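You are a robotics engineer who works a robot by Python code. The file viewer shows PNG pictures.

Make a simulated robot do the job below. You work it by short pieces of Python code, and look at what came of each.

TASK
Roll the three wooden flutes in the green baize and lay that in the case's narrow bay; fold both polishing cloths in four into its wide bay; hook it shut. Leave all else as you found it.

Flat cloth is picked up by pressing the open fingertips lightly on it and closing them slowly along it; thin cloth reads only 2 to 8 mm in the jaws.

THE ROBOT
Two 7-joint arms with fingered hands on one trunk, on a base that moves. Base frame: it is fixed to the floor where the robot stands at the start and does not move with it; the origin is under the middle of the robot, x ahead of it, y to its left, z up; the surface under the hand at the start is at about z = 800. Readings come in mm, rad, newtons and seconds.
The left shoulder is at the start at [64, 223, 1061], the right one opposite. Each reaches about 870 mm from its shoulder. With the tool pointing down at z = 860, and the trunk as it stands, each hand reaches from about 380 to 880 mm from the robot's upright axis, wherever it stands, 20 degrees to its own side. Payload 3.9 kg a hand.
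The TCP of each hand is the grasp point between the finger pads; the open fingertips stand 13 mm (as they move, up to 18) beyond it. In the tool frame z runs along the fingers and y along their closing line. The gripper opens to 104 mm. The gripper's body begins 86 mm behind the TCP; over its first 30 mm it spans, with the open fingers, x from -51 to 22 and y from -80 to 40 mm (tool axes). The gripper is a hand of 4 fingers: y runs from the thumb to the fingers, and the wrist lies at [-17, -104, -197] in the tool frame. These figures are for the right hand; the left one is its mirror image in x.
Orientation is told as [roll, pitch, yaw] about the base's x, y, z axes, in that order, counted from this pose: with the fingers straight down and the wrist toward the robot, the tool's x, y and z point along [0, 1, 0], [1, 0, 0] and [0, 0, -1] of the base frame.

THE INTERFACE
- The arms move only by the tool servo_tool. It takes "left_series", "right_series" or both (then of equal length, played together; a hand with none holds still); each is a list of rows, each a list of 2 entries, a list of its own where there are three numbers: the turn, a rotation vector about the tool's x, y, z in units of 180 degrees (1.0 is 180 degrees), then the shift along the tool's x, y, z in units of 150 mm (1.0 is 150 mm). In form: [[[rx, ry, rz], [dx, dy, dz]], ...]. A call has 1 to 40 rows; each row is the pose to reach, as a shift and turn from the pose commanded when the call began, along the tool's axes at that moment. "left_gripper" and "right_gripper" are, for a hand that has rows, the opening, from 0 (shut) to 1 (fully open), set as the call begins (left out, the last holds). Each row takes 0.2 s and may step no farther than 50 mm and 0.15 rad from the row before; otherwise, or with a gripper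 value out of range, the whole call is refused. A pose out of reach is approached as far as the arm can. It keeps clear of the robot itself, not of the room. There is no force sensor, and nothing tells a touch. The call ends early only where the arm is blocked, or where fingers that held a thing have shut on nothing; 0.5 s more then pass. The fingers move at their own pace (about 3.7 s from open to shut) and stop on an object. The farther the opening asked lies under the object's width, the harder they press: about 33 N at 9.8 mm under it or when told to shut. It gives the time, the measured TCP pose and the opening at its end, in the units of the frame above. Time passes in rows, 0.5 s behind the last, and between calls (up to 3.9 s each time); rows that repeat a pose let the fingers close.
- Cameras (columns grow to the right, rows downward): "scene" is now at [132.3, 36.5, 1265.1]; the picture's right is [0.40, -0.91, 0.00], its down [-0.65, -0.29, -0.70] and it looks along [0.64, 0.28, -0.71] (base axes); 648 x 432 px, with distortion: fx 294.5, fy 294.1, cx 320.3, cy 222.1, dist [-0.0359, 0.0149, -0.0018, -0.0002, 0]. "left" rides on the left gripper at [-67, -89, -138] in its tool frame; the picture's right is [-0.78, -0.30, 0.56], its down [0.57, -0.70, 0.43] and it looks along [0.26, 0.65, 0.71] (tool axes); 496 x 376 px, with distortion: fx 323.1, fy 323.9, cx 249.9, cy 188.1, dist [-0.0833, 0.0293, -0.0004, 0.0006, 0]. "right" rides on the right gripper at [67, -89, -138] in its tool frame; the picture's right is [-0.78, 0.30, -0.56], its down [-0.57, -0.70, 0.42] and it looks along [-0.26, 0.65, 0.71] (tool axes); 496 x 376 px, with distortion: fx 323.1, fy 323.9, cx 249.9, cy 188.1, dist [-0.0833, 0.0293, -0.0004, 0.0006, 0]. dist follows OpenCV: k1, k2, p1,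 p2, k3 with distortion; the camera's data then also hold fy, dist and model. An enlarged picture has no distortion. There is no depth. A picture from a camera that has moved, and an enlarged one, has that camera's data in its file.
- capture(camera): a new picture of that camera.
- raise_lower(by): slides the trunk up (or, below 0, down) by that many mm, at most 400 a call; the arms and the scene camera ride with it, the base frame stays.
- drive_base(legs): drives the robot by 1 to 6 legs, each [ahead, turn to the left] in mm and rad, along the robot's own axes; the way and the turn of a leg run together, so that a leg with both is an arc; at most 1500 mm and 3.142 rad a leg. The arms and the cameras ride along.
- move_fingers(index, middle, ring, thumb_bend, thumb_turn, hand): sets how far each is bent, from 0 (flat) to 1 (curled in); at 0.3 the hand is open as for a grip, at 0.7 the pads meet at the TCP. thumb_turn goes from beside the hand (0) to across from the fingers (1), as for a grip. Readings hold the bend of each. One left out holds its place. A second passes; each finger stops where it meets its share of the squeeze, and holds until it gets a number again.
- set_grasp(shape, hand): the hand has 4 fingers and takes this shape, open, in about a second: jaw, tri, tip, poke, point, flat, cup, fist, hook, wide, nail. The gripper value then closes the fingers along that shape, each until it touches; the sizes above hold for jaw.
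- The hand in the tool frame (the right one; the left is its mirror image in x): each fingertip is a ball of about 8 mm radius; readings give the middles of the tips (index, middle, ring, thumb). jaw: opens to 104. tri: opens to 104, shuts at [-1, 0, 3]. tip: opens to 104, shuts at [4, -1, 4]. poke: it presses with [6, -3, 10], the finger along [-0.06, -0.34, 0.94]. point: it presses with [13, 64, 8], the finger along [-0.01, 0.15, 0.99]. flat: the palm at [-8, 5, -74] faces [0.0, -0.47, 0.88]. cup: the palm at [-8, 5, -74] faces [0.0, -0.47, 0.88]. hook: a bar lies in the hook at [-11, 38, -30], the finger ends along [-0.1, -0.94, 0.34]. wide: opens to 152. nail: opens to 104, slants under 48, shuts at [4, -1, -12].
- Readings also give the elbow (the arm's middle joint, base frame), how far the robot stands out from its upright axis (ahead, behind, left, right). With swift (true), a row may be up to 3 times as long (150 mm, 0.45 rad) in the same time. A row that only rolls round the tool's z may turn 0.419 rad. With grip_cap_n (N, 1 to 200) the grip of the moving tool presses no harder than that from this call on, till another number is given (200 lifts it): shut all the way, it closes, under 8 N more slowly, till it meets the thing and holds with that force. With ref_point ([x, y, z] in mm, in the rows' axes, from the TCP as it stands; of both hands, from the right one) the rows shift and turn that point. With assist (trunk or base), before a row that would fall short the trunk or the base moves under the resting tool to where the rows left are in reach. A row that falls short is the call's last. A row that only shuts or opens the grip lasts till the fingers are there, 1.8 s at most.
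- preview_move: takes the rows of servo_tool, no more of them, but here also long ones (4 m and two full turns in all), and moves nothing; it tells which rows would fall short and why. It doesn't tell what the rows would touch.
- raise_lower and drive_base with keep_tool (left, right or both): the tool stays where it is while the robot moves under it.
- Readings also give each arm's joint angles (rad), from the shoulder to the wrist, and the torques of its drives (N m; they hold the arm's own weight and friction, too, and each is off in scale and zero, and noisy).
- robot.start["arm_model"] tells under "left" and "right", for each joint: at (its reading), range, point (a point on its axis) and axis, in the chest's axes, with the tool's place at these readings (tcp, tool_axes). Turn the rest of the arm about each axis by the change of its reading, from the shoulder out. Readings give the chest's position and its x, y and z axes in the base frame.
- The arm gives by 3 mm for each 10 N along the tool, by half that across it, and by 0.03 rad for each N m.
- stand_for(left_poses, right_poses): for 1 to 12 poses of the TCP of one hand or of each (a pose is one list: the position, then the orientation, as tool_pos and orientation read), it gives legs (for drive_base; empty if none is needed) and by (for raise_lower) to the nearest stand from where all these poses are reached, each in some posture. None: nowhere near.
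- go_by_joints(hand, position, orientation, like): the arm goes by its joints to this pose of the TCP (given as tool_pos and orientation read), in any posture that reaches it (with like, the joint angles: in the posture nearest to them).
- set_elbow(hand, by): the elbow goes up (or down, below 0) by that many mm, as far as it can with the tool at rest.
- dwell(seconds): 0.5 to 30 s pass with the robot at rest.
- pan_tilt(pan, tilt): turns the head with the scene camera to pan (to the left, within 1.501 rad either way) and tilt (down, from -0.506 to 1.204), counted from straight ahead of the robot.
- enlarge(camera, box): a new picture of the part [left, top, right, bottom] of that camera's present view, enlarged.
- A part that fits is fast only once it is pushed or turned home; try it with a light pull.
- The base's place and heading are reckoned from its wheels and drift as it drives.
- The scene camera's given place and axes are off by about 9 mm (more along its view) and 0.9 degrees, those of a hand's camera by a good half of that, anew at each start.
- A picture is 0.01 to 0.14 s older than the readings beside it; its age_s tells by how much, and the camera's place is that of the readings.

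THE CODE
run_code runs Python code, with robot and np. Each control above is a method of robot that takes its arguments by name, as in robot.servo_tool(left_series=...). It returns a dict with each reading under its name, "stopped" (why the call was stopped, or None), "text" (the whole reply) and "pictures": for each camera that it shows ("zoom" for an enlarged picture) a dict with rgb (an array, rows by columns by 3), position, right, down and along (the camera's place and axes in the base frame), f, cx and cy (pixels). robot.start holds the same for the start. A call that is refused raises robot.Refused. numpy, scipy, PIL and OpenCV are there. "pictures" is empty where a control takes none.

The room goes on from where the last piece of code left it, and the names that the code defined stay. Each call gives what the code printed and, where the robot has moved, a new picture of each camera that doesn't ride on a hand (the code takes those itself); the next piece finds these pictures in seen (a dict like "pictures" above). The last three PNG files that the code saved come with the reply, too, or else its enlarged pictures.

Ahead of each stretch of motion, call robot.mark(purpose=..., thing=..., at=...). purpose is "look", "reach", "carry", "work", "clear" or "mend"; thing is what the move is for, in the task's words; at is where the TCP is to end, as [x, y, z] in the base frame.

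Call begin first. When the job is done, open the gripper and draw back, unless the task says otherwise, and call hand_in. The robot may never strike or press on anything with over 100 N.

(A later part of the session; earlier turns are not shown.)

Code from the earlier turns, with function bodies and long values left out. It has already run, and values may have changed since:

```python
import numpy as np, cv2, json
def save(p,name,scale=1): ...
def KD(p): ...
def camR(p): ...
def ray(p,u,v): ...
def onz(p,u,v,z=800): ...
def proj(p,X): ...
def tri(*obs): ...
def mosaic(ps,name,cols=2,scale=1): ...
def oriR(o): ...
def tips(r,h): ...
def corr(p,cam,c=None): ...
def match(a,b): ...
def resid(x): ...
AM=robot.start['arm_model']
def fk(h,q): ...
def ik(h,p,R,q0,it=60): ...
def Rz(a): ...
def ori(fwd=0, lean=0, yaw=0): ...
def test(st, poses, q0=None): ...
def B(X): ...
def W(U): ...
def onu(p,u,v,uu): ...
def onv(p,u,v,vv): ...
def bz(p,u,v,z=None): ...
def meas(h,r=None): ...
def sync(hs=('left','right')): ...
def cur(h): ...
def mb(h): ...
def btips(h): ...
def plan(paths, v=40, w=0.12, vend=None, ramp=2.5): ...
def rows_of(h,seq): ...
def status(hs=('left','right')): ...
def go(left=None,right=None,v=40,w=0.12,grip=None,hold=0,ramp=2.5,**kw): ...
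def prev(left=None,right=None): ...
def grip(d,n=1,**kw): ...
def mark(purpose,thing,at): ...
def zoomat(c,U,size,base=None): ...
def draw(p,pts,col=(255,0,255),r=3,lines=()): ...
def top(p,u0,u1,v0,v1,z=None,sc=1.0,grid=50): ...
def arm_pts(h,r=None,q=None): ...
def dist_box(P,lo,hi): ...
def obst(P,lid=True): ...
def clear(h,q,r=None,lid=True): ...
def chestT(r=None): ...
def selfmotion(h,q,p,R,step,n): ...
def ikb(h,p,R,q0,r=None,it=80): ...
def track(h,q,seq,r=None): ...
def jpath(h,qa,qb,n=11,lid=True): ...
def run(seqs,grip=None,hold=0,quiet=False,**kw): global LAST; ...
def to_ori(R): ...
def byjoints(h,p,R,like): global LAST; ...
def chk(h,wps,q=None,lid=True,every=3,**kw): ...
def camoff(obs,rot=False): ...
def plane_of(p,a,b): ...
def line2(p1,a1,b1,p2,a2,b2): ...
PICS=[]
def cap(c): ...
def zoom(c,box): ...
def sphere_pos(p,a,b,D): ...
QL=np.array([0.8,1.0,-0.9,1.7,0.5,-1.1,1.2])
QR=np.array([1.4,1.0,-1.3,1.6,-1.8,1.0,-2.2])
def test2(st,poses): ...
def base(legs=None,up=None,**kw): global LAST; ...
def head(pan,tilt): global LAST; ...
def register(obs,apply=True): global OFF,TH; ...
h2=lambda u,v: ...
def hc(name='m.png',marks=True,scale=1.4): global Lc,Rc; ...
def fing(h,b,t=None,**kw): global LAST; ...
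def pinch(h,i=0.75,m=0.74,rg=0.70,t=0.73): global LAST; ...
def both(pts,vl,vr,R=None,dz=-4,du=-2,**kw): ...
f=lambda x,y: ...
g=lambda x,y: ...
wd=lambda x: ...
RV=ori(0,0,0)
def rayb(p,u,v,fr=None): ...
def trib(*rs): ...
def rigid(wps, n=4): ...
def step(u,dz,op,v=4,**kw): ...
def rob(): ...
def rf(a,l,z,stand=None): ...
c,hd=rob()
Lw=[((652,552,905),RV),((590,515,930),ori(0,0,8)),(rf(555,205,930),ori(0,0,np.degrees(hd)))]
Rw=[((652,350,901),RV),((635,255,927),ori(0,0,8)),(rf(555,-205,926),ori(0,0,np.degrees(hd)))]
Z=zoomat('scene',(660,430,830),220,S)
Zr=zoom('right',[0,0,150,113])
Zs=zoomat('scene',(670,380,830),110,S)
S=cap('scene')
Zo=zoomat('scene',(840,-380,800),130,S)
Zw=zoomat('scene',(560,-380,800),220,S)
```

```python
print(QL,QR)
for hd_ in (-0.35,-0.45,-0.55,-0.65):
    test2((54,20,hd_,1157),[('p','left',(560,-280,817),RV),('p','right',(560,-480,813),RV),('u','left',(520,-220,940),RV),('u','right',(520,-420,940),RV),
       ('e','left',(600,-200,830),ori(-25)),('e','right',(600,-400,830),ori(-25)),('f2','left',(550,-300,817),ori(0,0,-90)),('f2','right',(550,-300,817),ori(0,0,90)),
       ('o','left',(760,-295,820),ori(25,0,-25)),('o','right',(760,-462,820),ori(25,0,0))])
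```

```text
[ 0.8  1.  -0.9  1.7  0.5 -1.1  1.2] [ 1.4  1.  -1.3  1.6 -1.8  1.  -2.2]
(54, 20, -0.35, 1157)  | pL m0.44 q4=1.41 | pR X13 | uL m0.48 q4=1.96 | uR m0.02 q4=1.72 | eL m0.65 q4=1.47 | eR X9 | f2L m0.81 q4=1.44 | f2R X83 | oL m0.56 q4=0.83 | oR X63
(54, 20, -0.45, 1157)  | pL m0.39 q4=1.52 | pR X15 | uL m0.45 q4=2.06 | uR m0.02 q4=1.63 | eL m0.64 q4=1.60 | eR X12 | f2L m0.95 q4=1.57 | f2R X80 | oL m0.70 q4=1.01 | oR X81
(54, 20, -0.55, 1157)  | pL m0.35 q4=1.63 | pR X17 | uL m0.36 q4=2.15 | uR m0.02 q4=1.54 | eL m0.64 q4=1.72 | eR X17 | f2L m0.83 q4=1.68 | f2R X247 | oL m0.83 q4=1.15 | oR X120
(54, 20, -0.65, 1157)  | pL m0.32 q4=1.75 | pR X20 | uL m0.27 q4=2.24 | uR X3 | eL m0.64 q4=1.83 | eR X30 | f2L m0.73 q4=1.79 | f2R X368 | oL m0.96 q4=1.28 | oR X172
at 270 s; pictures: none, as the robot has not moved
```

```python
print(AM['left']['range']); print(AM['right']['range'])
def sol(st,h,p,R,q0):
    Rb=Rz(st[2]); o=np.array([st[0],st[1],st[3]])
    qq,ep,er,mg,pts=ik(h,Rb.T@(np.array(p,float)-o),Rb.T@R,np.array(q0,float))
    return np.round(qq,2).tolist(),round(ep,1),round(er,3),round(mg,2)
for hd_ in (-0.35,-0.55):
    for q0 in (QR,QL):
        print(hd_,sol((54,20,hd_,1157),'right',(560,-480,813),RV,q0))
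```

```text
[[-1.15192, 2.96706], [-0.40143, 2.56563], [-2.56563, 2.56563], [0.03491, 2.51327], [-2.86234, 2.86234], [-2.00713, 2.00713], [-3.00197, 3.00197]]
[[-1.15192, 2.96706], [-0.40143, 2.56563], [-2.56563, 2.56563], [0.03491, 2.51327], [-2.86234, 2.86234], [-2.00713, 2.00713], [-3.00197, 3.00197]]
-0.35 ([0.84, 1.19, -1.07, 1.28, -1.56, 0.64, -2.98], np.float64(13.1), np.float64(0.336), np.float64(0.02))
-0.35 ([0.71, 1.17, -0.97, 1.65, 1.07, -0.71, 0.37], np.float64(0.0), np.float64(0.0), np.float64(0.86))
-0.55 ([1.04, 0.86, -1.16, 1.05, -1.56, 0.69, -2.98], np.float64(16.9), np.float64(0.433), np.float64(0.02))
-0.55 ([0.91, 0.85, -1.05, 1.44, 1.08, -0.79, 0.24], np.float64(0.0), np.float64(0.0), np.float64(1.07))
at 270 s; pictures: none, as the robot has not moved
```

```python
cand=[]
for i,p in enumerate(PICS):
    if p['cam']=='scene' and abs(p['f']-294.5)<15:
        X=W((550,-800,800)); d=camR(p).T@(X-p['position'])
        if d[2]>0:
            q=proj(p,X)[0]
            if 0<q[0]<648 and 0<q[1]<432: cand.append((i,q.round().tolist()))
print(cand)
mosaic([PICS[i] for i,_ in cand[:4]],'m.png')
```

```text
[(231, [528.0, 200.0])]
at 270 s; pictures: m.png
```

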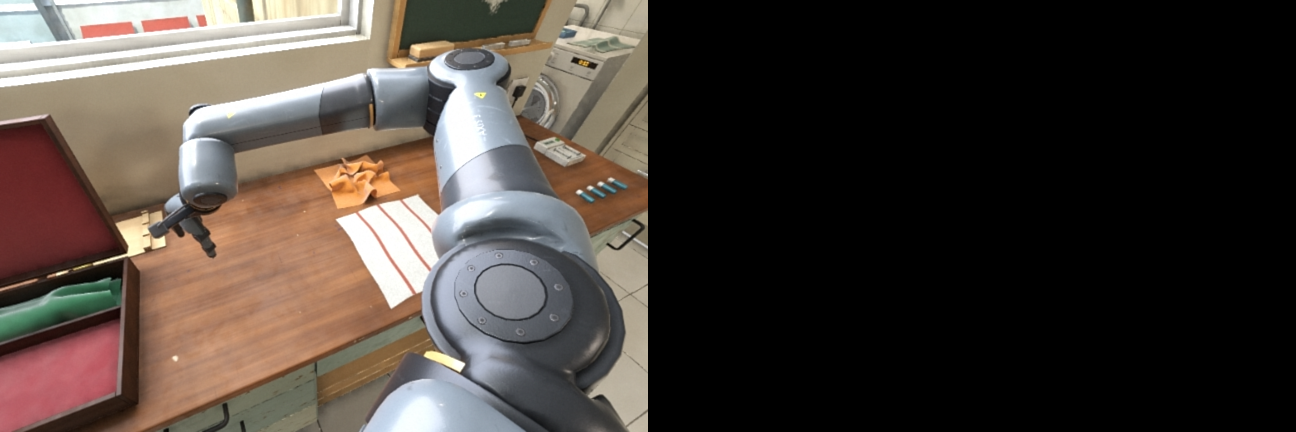

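```python
mark('reach','white polishing cloth',(560,-380,930))
c,hd=rob()
base(legs=[[0,-1.555-hd],[270,0]])
hc()
```

```text
None
robot [  76.4 -249.9] heading -1.485 chest 1156.9 [630.0, 240.0, 550.0, 540.0]
at 277 s; pictures: scene, m.png
```

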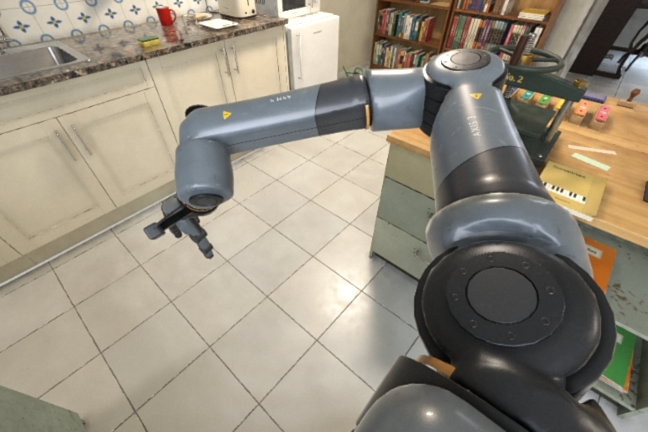

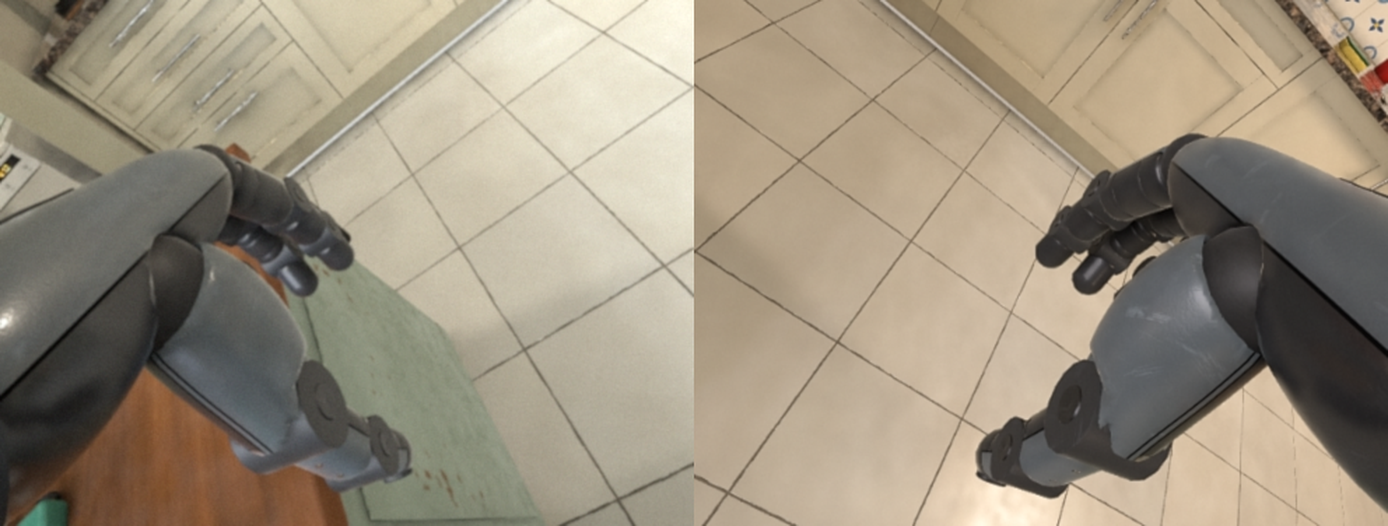

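```python
base(legs=[[-22,1.46]])
head(-0.15,0.85)
S=cap('scene'); save(S,'s.png',2)
```

```text
None
robot [  61.2 -233.4] heading -0.076 chest 1157.0 [630.0, 240.0, 550.0, 540.0]
at 282 s; pictures: scene, s.png
```

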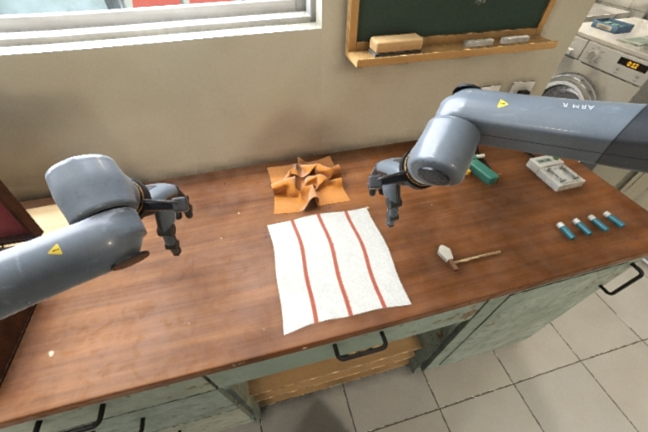

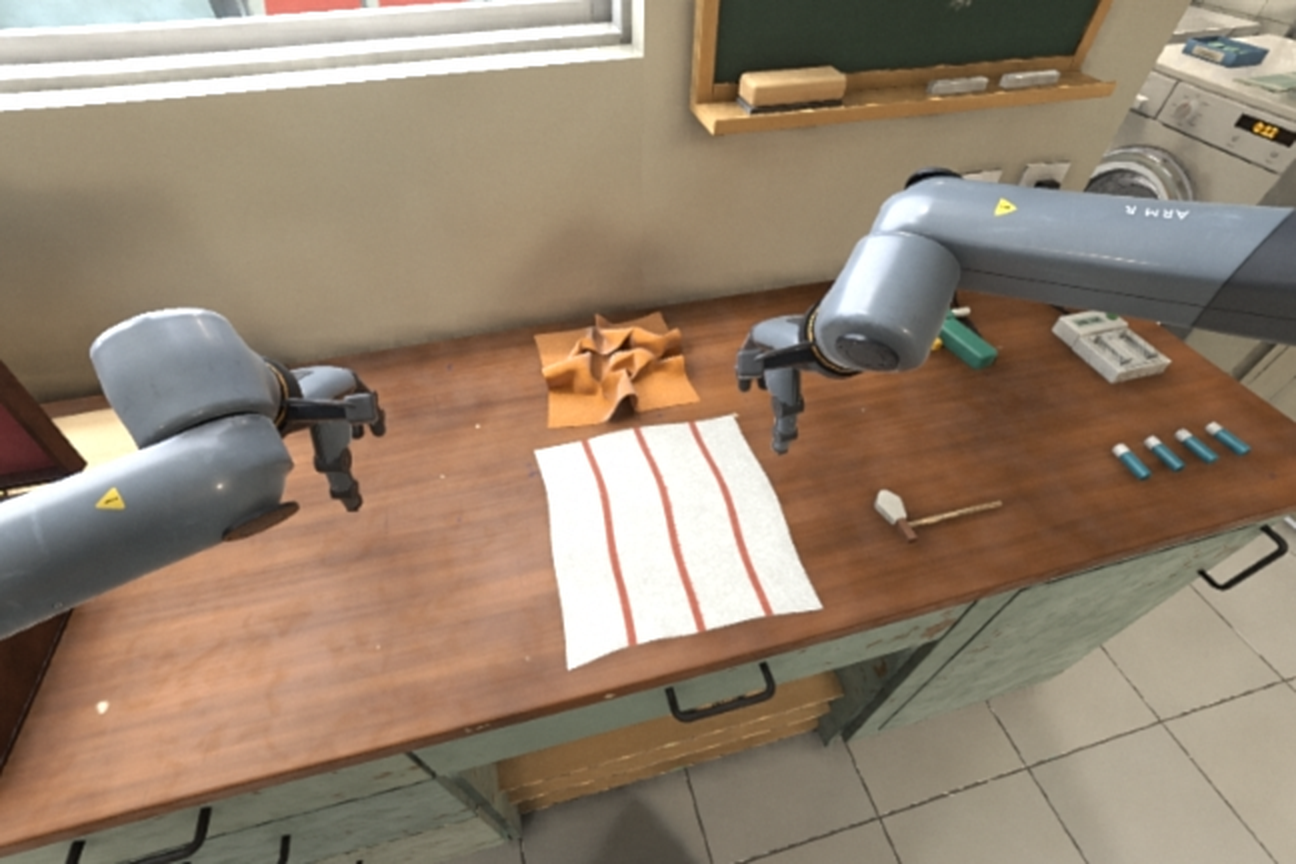

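```python
Zw=zoom('scene',[235,195,445,335+0]); Zo=zoom('scene',[250,145,365,222]); Zs=zoom('scene',[20,320,110,380])
mosaic([Zw,Zo,Zs],'z.png')
```

```text
at 282 s; pictures: z.png
```

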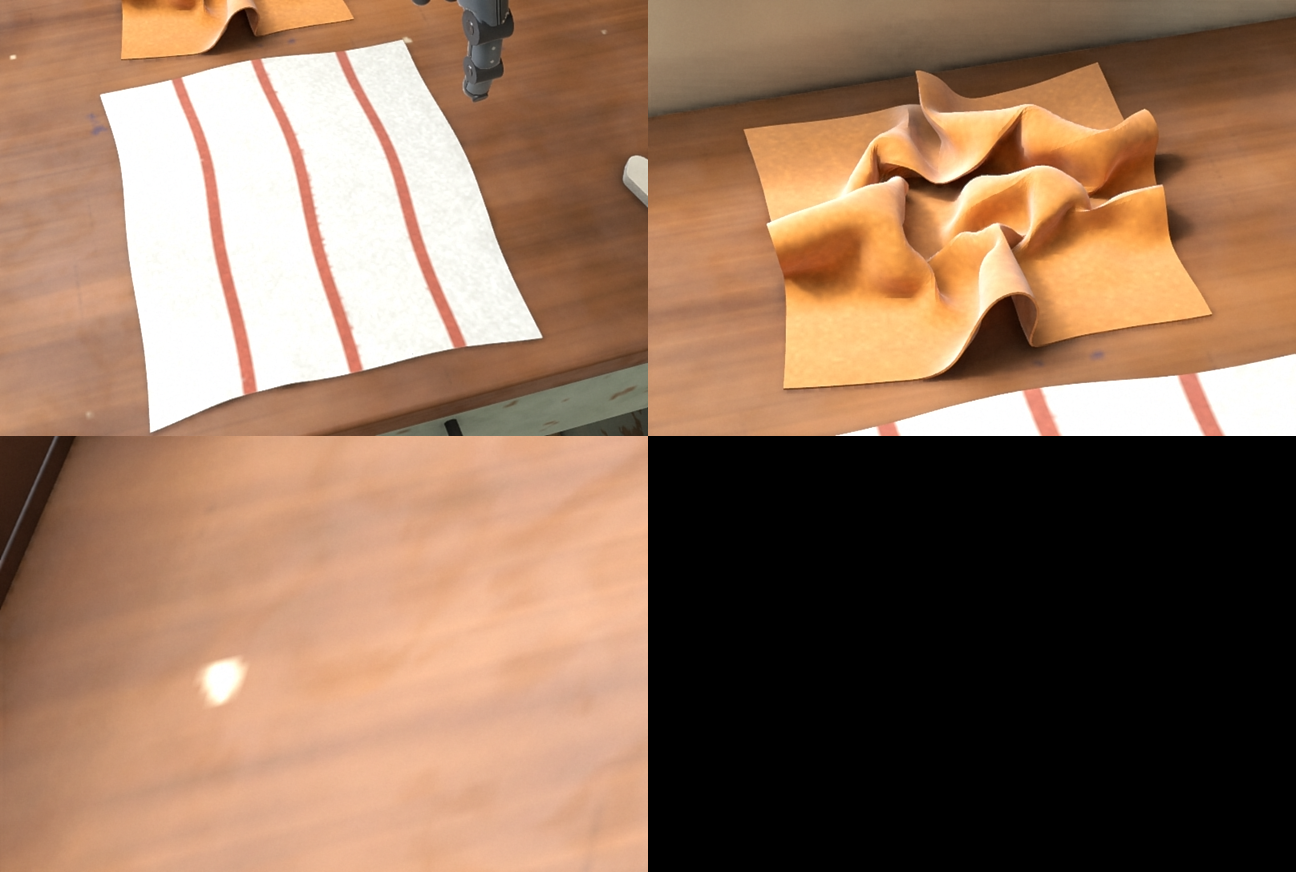

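```python
register([(Zs,223,680-436,(489.3,179.7)),(Zw,12.5,57,(764,-183.5)),(Zw,100,95,(703,-252.7)),(Zw,150,433,(418.7,-245)),(Zw,542,337,(415,-508)),
          (Zo,744-648,129,(935.3,-283)),(Zo,783-648,388,(738.8,-275)),(Zo,1211-648,315,(735.6,-482.2)),(Zo,1098-648,63,(944.8,-484.2))])
print(rob())
print('white',[bz(Zw,x,y,798).round(1).tolist() for x,y in [(100,95),(404,41),(542,337),(150,433)]])
im=top(Zw,390,740,-560,-200,z=798,sc=2.2); im2=top(Zo,710,970,-520,-240,z=798,sc=2.6); mosaic([im,im2],'t.png')
```

```text
dTH 0.0211 OFF [9.9 8.8 0. ] scale 1.0001 res [[-0.2, -0.4], [1.2, -1.1], [-0.5, 0.7], [-0.7, 0.1], [0.4, -0.1], [0.5, 0.5], [0.1, 0.6], [-0.8, -0.1], [-0.1, -0.2]]
(array([  43.1, -237. ]), np.float64(-0.09869320142874788))
white [[701.9, -251.8, 798.0], [697.1, -515.6, 798.0], [415.0, -507.8, 798.0], [417.7, -244.7, 798.0]]
at 282 s; pictures: t.png
```

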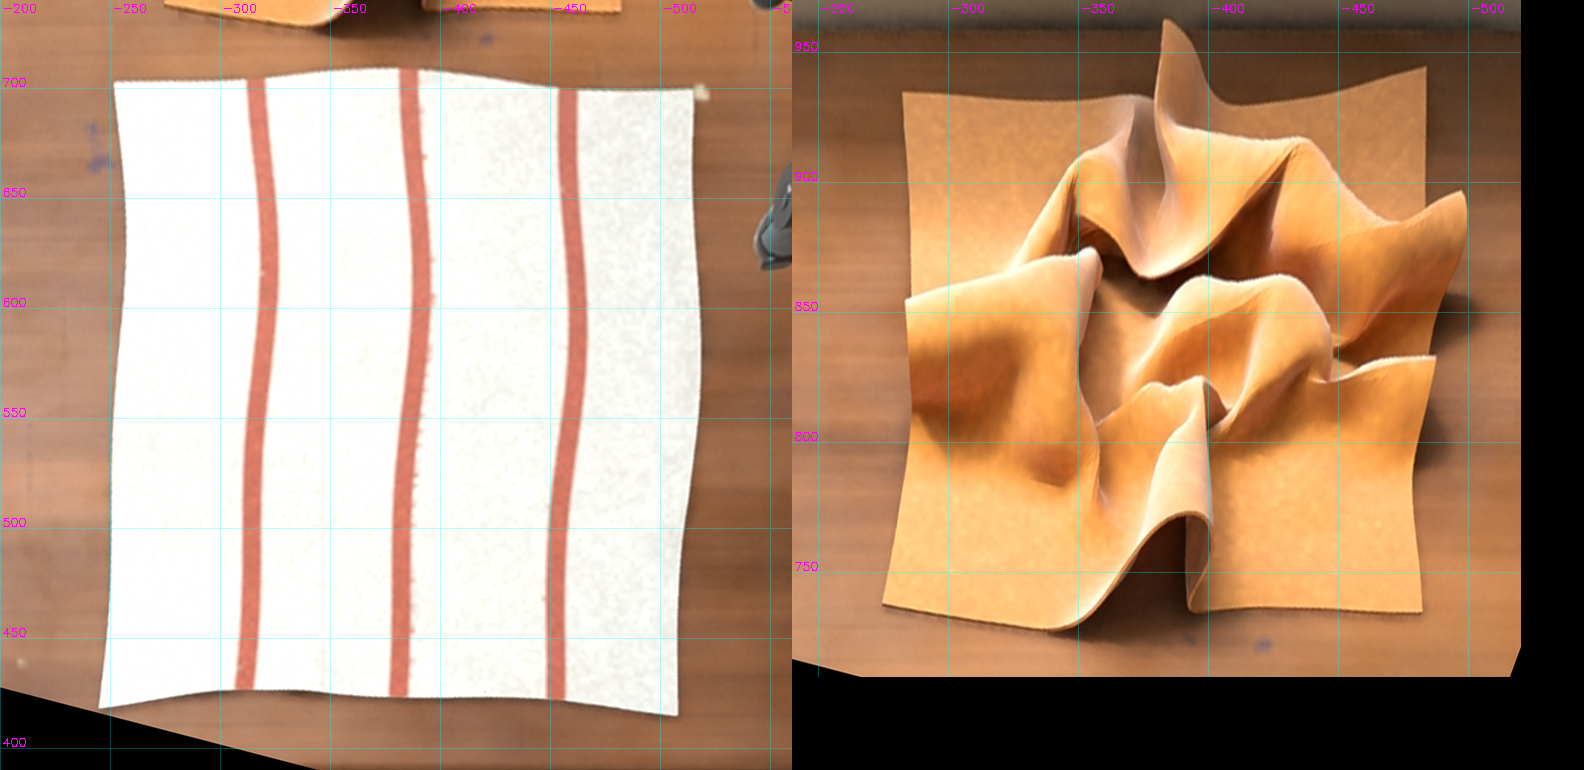

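```python
sync()
Ry=ori(0,0,-1)
Lw=[((565,-215,890),Ry),((562,-280,845),Ry),((562,-283,824),Ry)]
Rw=[((570,-478,886),Ry),((556,-483,841),Ry),((556,-483,820),Ry)]
print(cur('left')[0],cur('right')[0])
qL=chk('left',Lw,every=4); qR=chk('right',Rw,every=4)
for st in [(43,-237,-0.099,1157)]:
    test2(st,[('u','left',(520,-150,930),RV),('u','right',(520,-350,930),RV),('t','left',(480,10,930),RV),('t','right',(480,-190,930),RV),('t2','left',(520,10,930),RV),('t2','right',(520,-190,930),RV),('e','left',(620,10,830),ori(-25)),('e','right',(620,-190,830),ori(-25))])
```

```text
[615.6 -85.6 929.5] [ 577.8 -494.3  925.3]
0 [607.9 -99.  927.9] [0.72, 1.29, -0.88, 2.26, 0.74, -1.26, 1.22] mg 0.25 el [ 303.6  213.6 1113.5] {'case': 244, 'bench': 239, 'wall': 377, 'lid': 350}
4 [ 564.  -230.4  883.1] [0.84, 0.85, -1.14, 2.19, 0.46, -1.56, 1.5] mg 0.32 el [ 367.3  124.  1045.3] {'case': 192, 'bench': 194, 'wall': 422, 'lid': 367}
7 [ 562. -283.  824.] [0.85, 0.66, -1.28, 1.99, 0.34, -1.51, 1.57] mg 0.50 el [ 377.6   75.7 1016.3] {'case': 197, 'bench': 135, 'wall': 424, 'lid': 370}
0 [ 576.  -487.2  914.2] [1.26, 1.42, -1.32, 1.95, -2.04, 0.95, -2.16] mg 0.56 el [ 233.8 -726.9 1205.8] {'case': 729, 'bench': 225, 'wall': 402, 'lid': 744}
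4 [ 556. -483.  820.] [1.12, 1.34, -1.4, 1.94, -2.28, 0.83, -2.03] mg 0.57 el [ 243.3 -724.7 1169.7] {'case': 708, 'bench': 131, 'wall': 416, 'lid': 744}
(43, -237, -0.099, 1157)  | uL X9 | uR m0.39 q4=2.12 | tL X135 | tR m0.59 q4=1.92 | t2L X34 | t2R m0.71 q4=1.80 | eL m0.67 q4=1.84 | eR m0.68 q4=0.90
at 282 s; pictures: none, as the robot has not moved
```

```python
mark('reach','white polishing cloth',(562,-283,817))
LAST=robot.set_grasp(shape='jaw',hand='left'); LAST=robot.set_grasp(shape='jaw',hand='right')
go(left=Lw,right=Rw,v=[35,25,10],grip={'left':46,'right':46})
S=cap('scene'); Z=zoomat('scene',(560,-383,800),200,S)
print(btips('left'),btips('right'))
Lc=cap('left'); Rc=cap('right')
save(draw(Z,np.vstack([btips('left'),btips('right')])),'z.png',1.5); mosaic([Lc,Rc],'m.png',scale=1.3)
```

```text
stopped: None {} t 287.7 chest 1156.8
l tcp [ 562.  -282.2  823.8] dev [ 0.   0.8 -0.2] rot dev 0.003 w 46.3 elbow [ 376.6   76.6 1014.9] q [0.85, 0.66, -1.28, 2.0, 0.33, -1.51, 1.57]
r tcp [ 556.4 -483.   820. ] dev [ 0.4 -0.   0. ] rot dev 0.002 w 45.5 elbow [ 242.1 -724.9 1168.2] q [1.11, 1.34, -1.38, 1.94, -2.28, 0.83, -2.04]
[[ 593.3 -292.2  819.5]
 [ 593.5 -272.1  819.8]
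 [ 592.9 -250.5  822.1]
 [ 530.1 -281.7  820.5]] [[ 586.4 -473.6  816.7]
 [ 586.9 -494.3  816.2]
 [ 587.1 -515.   819.9]
 [ 526.  -482.6  817.1]]
at 288 s; pictures: scene, z.png, m.png
```

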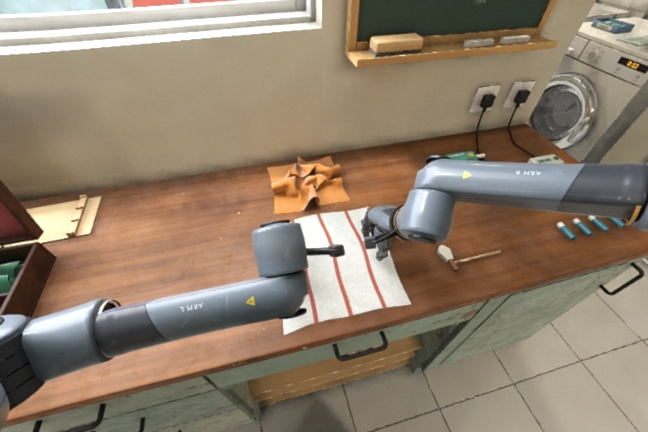

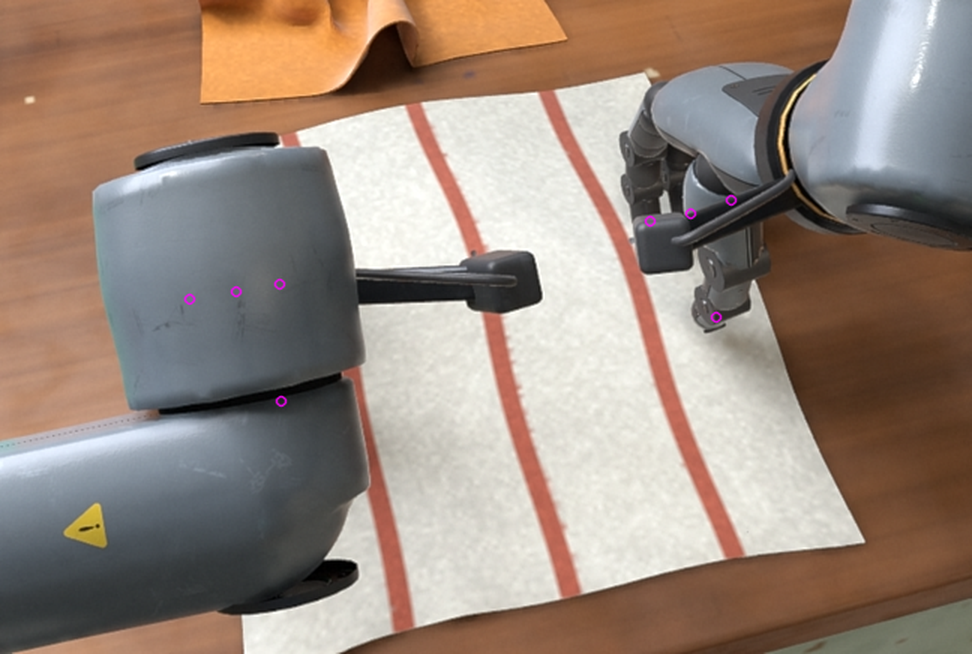

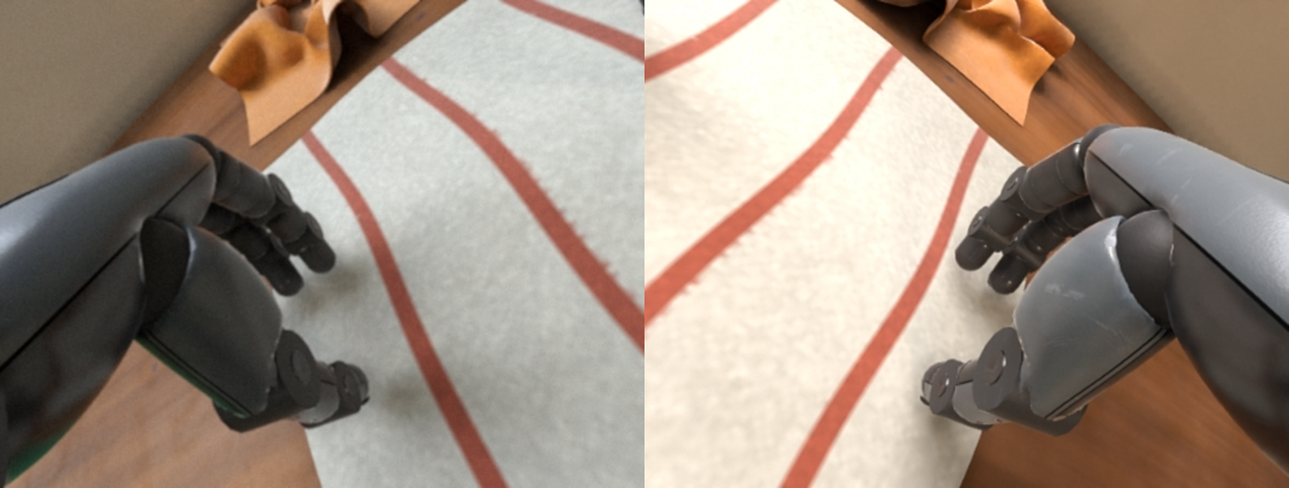

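```python
print('L',[bz(Lc,x/1.3,y/1.3,803.5).round(1).tolist() for x,y in [(306,134),(387,62),(250,146)]])
print('R',[bz(Rc,(x-645)/1.3,y/1.3,799.5).round(1).tolist() for x,y in [(983,130),(897,49),(1022,124)]])
print('scene',[bz(Zw,x,y,798).round(1).tolist() for x,y in [(177,80),(256,60),(341,52)]])
go(left=[((562,-283,815),Ry)],right=[((556,-483,811),Ry)],v=5)
```

```text
L [[696.9, -311.8, 803.5], [699.5, -377.9, 803.5], [731.4, -271.5, 803.5]]
R [[693.1, -454.4, 799.5], [702.2, -382.5, 799.5], [729.4, -478.0, 799.5]]
scene [[702.2, -316.3, 798.0], [707.7, -385.8, 798.0], [698.3, -458.7, 798.0]]
stopped: None {} t 288.7 chest 1156.8
l tcp [ 561.7 -282.5  816.6] dev [-0.3  0.5  1.6] rot dev 0.006 w 46.6 elbow [ 374.3   76.3 1011.9] q [0.84, 0.66, -1.29, 1.98, 0.32, -1.49, 1.57]
r tcp [ 556.4 -482.6  812.8] dev [0.4 0.4 1.8] rot dev 0.005 w 45.5 elbow [ 244.7 -723.8 1164.1] q [1.1, 1.32, -1.39, 1.93, -2.3, 0.82, -2.02]
at 289 s; pictures: scene
```

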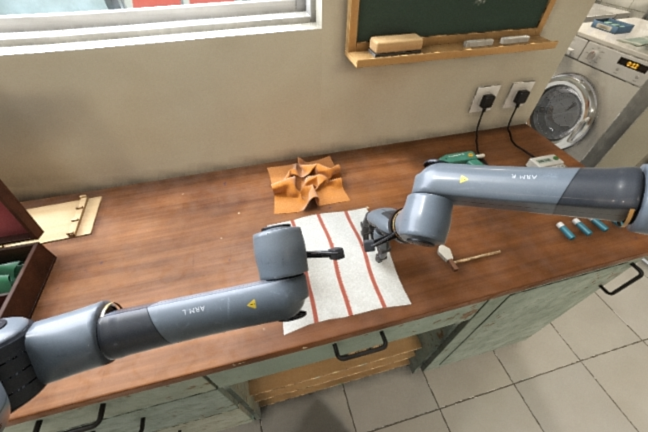

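```python
S=cap('scene'); T=btips('right'); Z=zoomat('scene',(555,-483,810),60,S)
T2=T.copy(); T2[:,2]+=797-799.5
save(draw(Z,T2,r=5),'z.png',1.5); print(T)
```

```text
[[ 586.5 -473.2  809.5]
 [ 587.  -493.9  809.1]
 [ 587.2 -514.6  812.8]
 [ 526.  -482.2  809.8]]
at 289 s; pictures: z.png
```

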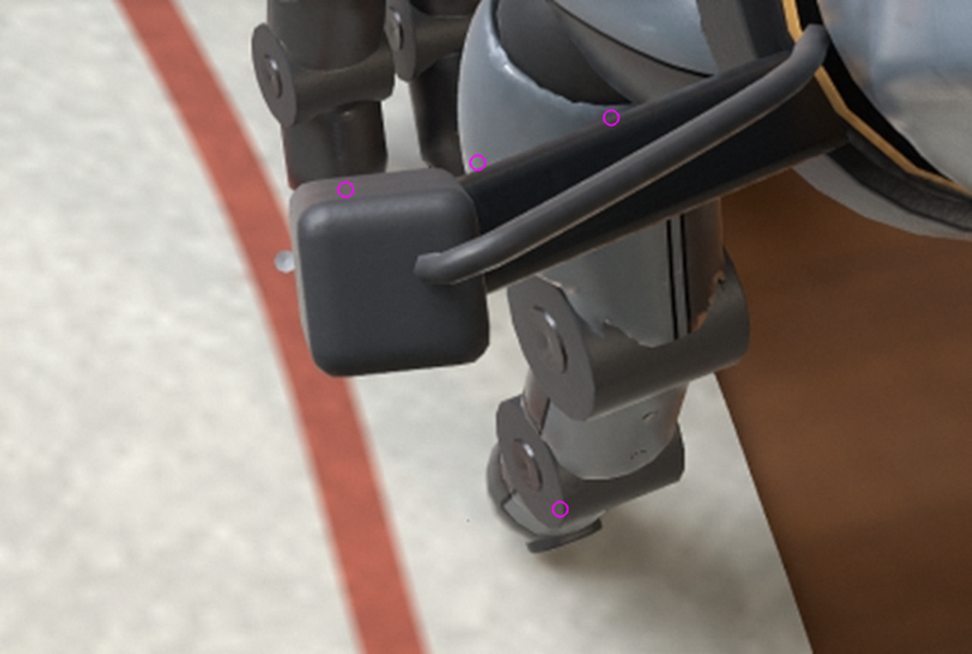

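```python
mark('work','white polishing cloth',(562,-283,817))
print(LAST['left_bend'],LAST['right_bend'])
fing('left',0.61); fing('right',0.61)
pinch('left'); pinch('right')
S=cap('scene'); Z=zoomat('scene',(560,-383,800),200,S); save(Z,'z.png',1.5); hc()
```

```text
[0.52, 0.52, 0.52, 0.51, 1.0] [0.53, 0.53, 0.52, 0.52, 1.0]
None 26.7 [[-9.4, 20.2, 3.6], [10.3, 19.4, 4.5], [31.0, 19.4, 1.0], [-0.8, -21.3, 2.5]] [0.6, 0.61, 0.6, 0.6, 1.0] [-0.3  0.2  1.8]
None 27.7 [[7.8, 18.6, 4.4], [-10.9, 19.6, 4.1], [-30.6, 19.3, -0.4], [2.5, -23.3, 3.5]] [0.61, 0.61, 0.61, 0.61, 1.0] [-0.   0.9  2.4]
None 0.0 [[-7.5, 2.0, -2.0], [11.0, -0.1, -2.7], [30.7, 9.8, -0.8], [-3.2, -9.0, 2.7]] [0.73, 0.74, 0.7, 0.7, 1.0] [-0.5  0.4  1.6]
None 0.0 [[7.5, 1.6, -0.7], [-10.6, -0.1, -2.6], [-30.2, 7.7, -0.4], [2.7, -8.8, 2.4]] [0.73, 0.74, 0.7, 0.7, 1.0] [0.6 0.3 1.9]
at 293 s; pictures: scene, z.png, m.png
```

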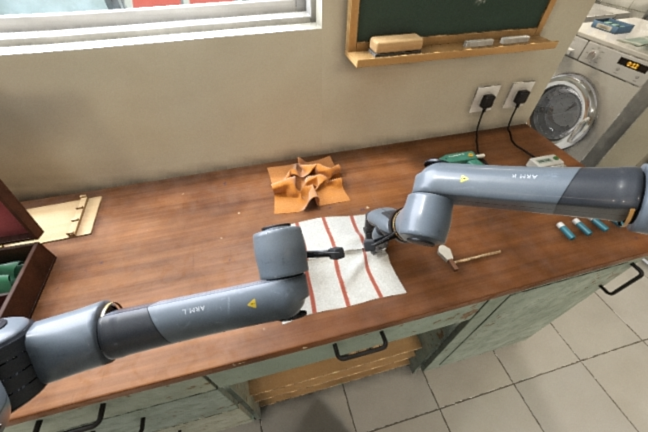

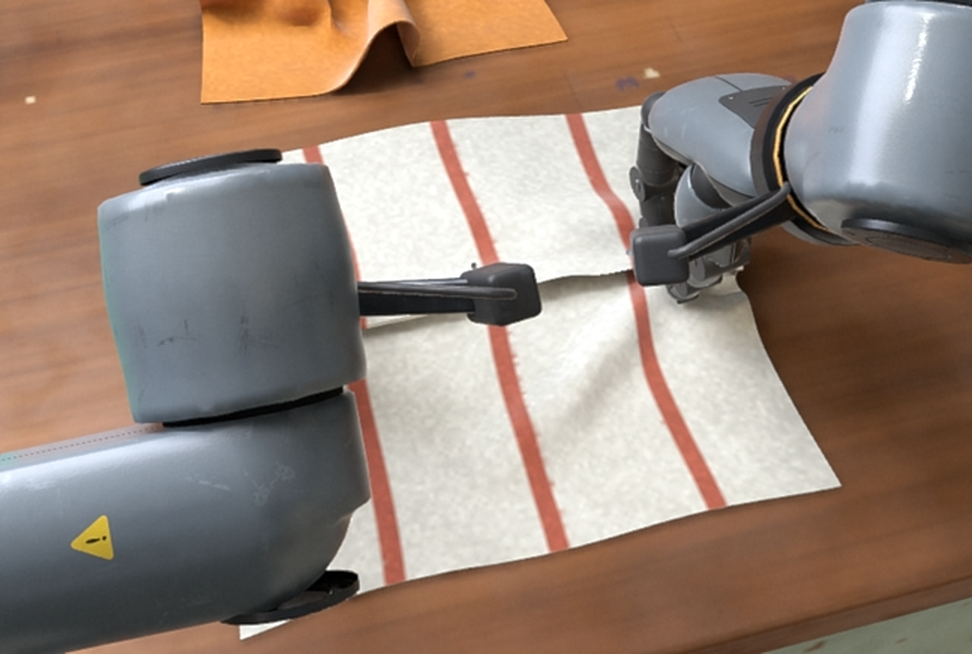

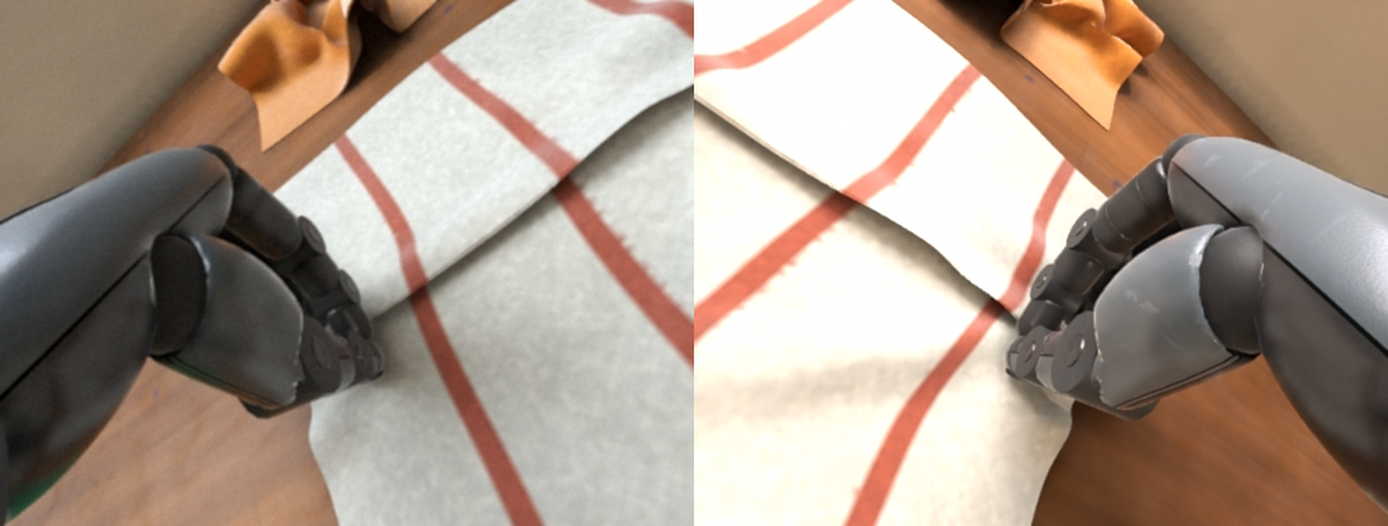

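```python
print('far stripes',[bz(Z,x/1.5,y/1.5,798).round(1).tolist() for x,y in [(311,147),(438,121),(574,114)]])
print('near stripes',[bz(Z,x/1.5,y/1.5,798).round(1).tolist() for x,y in [(395,583),(559,549),(716,508),(840,487),(240,641)]])
print('before near',[bz(Zw,x,y,798).round(1).tolist() for x,y in [(250,393),(355,372),(459,347)]])
go(left=[((561,-283,850),Ry)],right=[((555,-483,846),Ry)],v=10)
S=cap('scene'); Z=zoomat('scene',(560,-383,820),200,S); save(Z,'z.png',1.5); hc()
```

```text
far stripes [[691.4, -326.1, 798.0], [692.4, -395.5, 798.0], [678.9, -467.4, 798.0]]
near stripes [[446.5, -311.8, 798.0], [443.7, -382.1, 798.0], [444.7, -453.1, 798.0], [440.4, -508.8, 798.0], [438.4, -245.7, 798.0]]
before near [[426.7, -310.7, 798.0], [423.2, -379.9, 798.0], [422.3, -451.7, 798.0]]
stopped: None {} t 294.3 chest 1156.3
l tcp [ 561.2 -282.9  849.6] dev [ 0.2  0.1 -0.4] rot dev 0.004 w 0.0 elbow [ 381.9   77.6 1024. ] q [0.88, 0.68, -1.24, 2.04, 0.38, -1.56, 1.56]
r tcp [ 555.6 -483.3  846. ] dev [ 0.6 -0.3  0. ] rot dev 0.003 w 0.0 elbow [ 235.8 -728.1 1180.1] q [1.14, 1.38, -1.36, 1.97, -2.21, 0.86, -2.07]
at 294 s; pictures: scene, z.png, m.png
```

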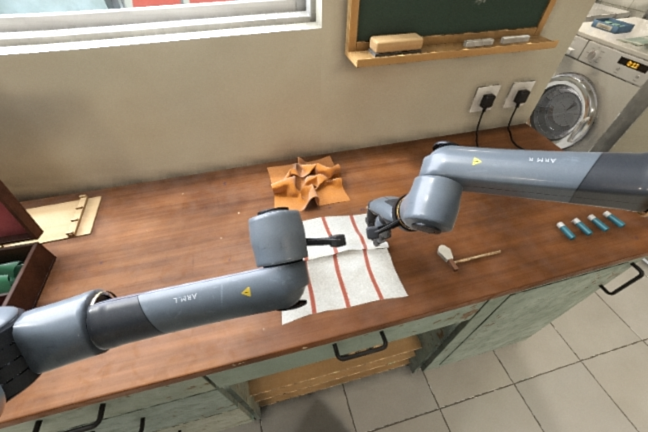

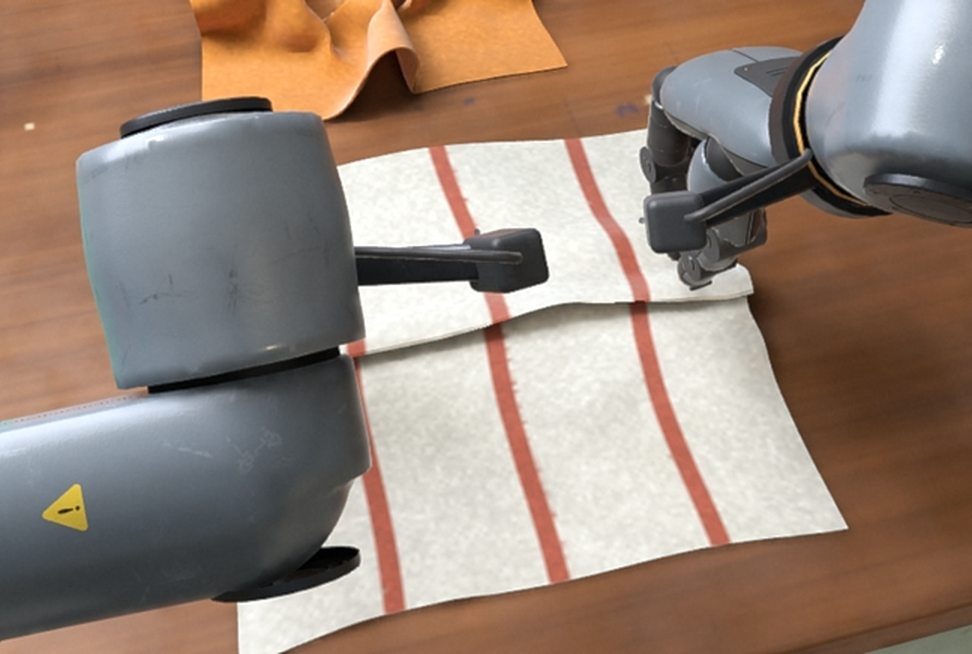

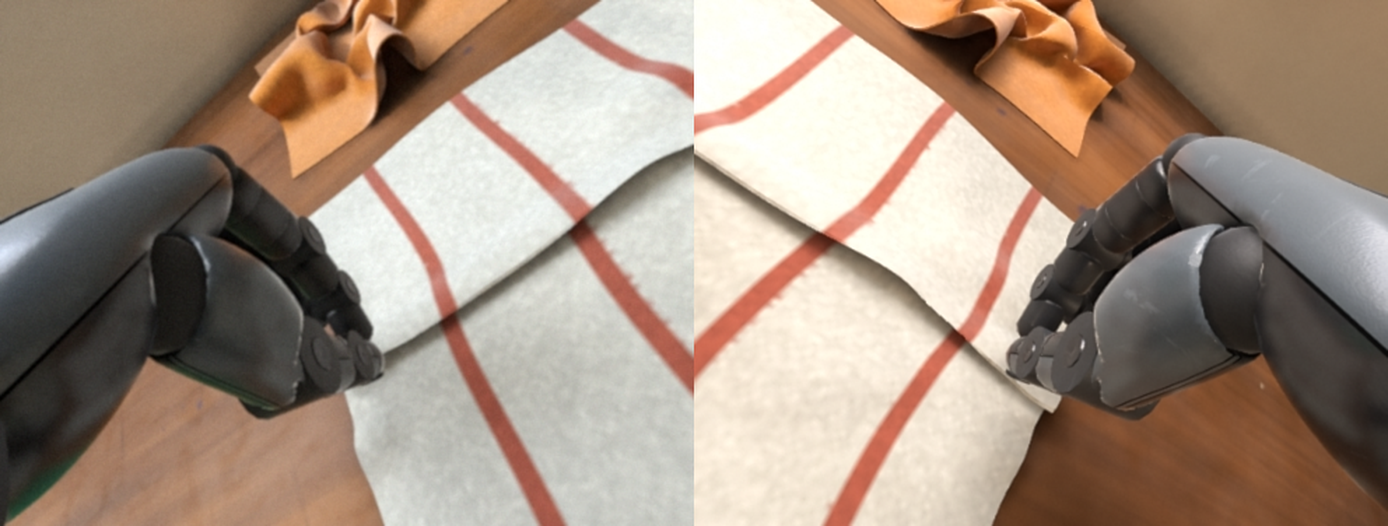

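```python
Z1=zoomat('scene',(550,-490,805),50,S); Z2=zoomat('scene',(550,-390,805),70,S)
ZR=zoom('right',[170,200,310,306]); ZL=zoom('left',[230,170,370,276])
mosaic([Z1,Z2,ZL,ZR],'z.png')
```

```text
at 294 s; pictures: z.png
```

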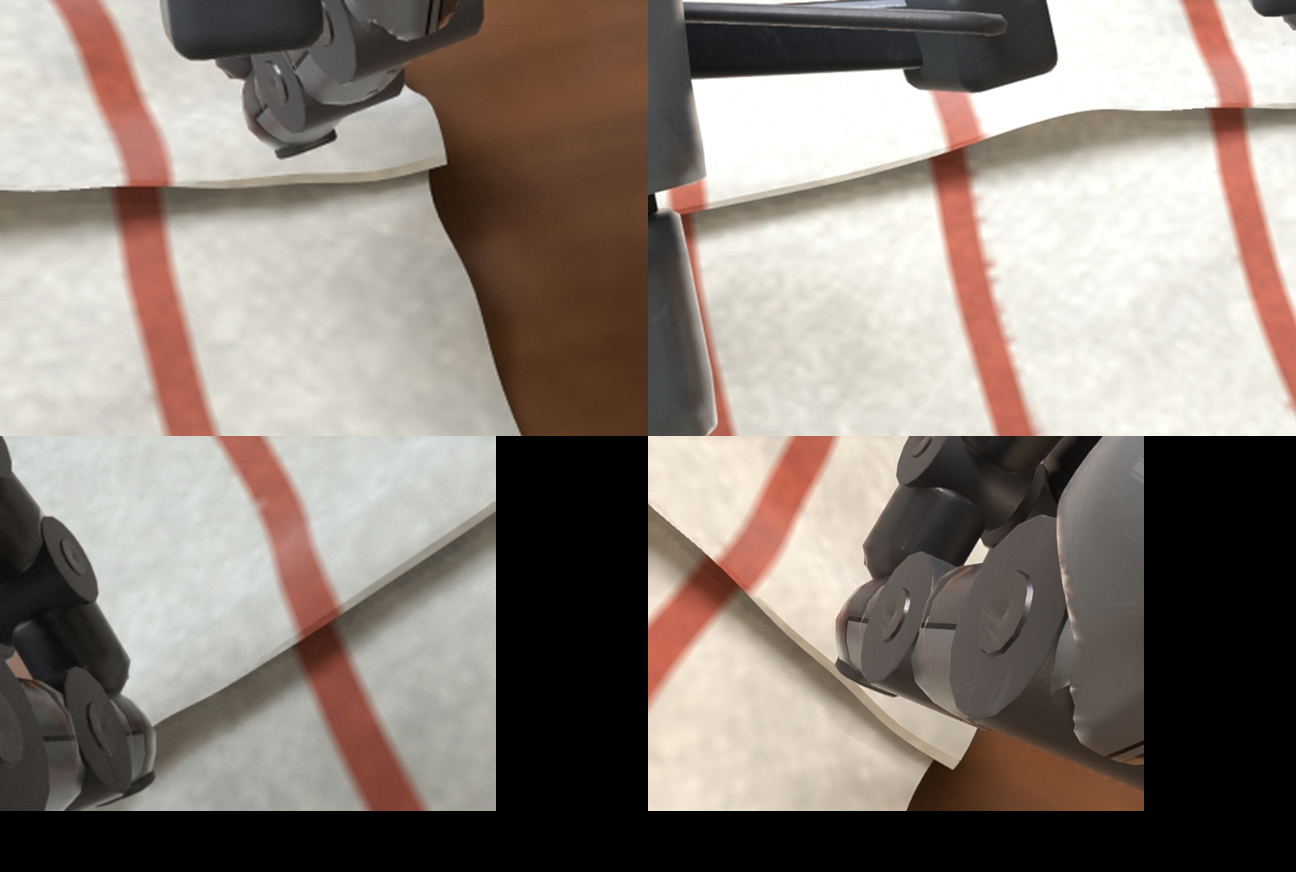

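```python
print('L stripe',trib(rayb(Z2,690-648,212),rayb(ZL,318,626-436)))
print('R stripe',trib(rayb(Z1,141,187),rayb(ZR,730-648,578-436)))
print('R end',trib(rayb(Z1,446,164),rayb(ZR,953-648,768-436)))
print('mid stripe',trib(rayb(Z2,960-648,149),rayb(Lc,580/1.4,222/1.4)),trib(rayb(Z2,960-648,149),rayb(Rc,(829-694)/1.4,237/1.4)))
print('flat checks',trib(rayb(Z,438/1.5,146/1.5),rayb(Lc,457/1.4,96/1.4)),trib(rayb(Z,438/1.5,146/1.5),rayb(Rc,(950-694)/1.4,104/1.4)))
print('far stripes',[bz(Z,x/1.5,y/1.5,798).round(1).tolist() for x,y in [(438,146),(574,138)]])
print('near stripes',[bz(Z,x/1.5,y/1.5,798).round(1).tolist() for x,y in [(395,613),(560,581),(720,545),(847,528)]])
```

```text
L stripe (array([ 558.4, -321.4,  823.7]), [2.1, 2.1])
R stripe (array([ 551.2, -455.4,  824.3]), [1.1, 1.1])
R end (array([ 546.5, -509.5,  817.9]), [1.2, 1.2])
mid stripe (array([ 572.4, -389.4,  802.4]), [4.0, 4.0]) (array([ 563.6, -391.2,  812. ]), [1.3, 1.3])
flat checks (array([ 683.6, -390.1,  808.1]), [3.4, 3.4]) (array([ 685.5, -393.1,  804.5]), [1.9, 1.9])
far stripes [[693.5, -396.0, 798.0], [680.6, -468.1, 798.0]]
near stripes [[445.3, -311.8, 798.0], [441.6, -382.0, 798.0], [440.0, -453.0, 798.0], [433.6, -508.8, 798.0]]
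at 294 s; pictures: none, as the robot has not moved
```

```python
mark('mend','white polishing cloth',(568,-283,817))
ok=go(left=[((568,-284,838),Ry)],right=[((556.5,-482,834),Ry)],v=3,grip={'left':48,'right':48})
print(LAST['left_width'],LAST['right_width'])
ok=go(left=[((568,-284,814.5),Ry)],right=[((556.5,-482,810.7),Ry)],v=8)
Lc=cap('left'); Rc=cap('right'); a1=[Lc,Rc]
mark('work','white polishing cloth',(568,-283,817))
fing('left',0.61); fing('right',0.61)
Lc=cap('left'); Rc=cap('right'); a1+=[Lc,Rc]
mosaic(a1,'m.png',scale=1.3)
```

```text
stopped: None {} t 295.9 chest 1156.3
l tcp [ 567.7 -283.8  838.2] dev [-0.3  0.2  0.2] rot dev 0.004 w 44.9 elbow [ 381.3   75.  1021.2] q [0.87, 0.66, -1.25, 2.0, 0.37, -1.52, 1.55]
r tcp [ 556.9 -481.8  833.8] dev [ 0.4  0.2 -0.2] rot dev 0.003 w 46.8 elbow [ 239.5 -726.2 1173.1] q [1.12, 1.35, -1.37, 1.96, -2.24, 0.85, -2.06]
44.9 46.8
stopped: None {} t 297.4 chest 1156.6
l tcp [ 567.8 -283.7  816.5] dev [-0.2  0.3  2. ] rot dev 0.008 w 47.3 elbow [ 375.8   74.6 1012. ] q [0.84, 0.65, -1.28, 1.96, 0.32, -1.48, 1.56]
r tcp [ 556.9 -481.8  813. ] dev [0.4 0.2 2.3] rot dev 0.005 w 47.2 elbow [ 244.7 -723.9 1162. ] q [1.09, 1.32, -1.38, 1.93, -2.3, 0.83, -2.03]
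None 24.9 [[-8.5, 19.0, 4.0], [10.8, 19.2, 4.0], [30.7, 19.7, 0.1], [-1.9, -20.1, 3.6]] [0.61, 0.61, 0.61, 0.61, 1.0] [-0.4  0.   1.9]
None 27.3 [[8.0, 19.5, 4.2], [-11.1, 19.3, 4.3], [-30.8, 19.9, 0.7], [1.3, -21.9, 2.9]] [0.61, 0.61, 0.61, 0.61, 1.0] [-0.5  0.3  2.5]
at 299 s; pictures: scene, m.png
```

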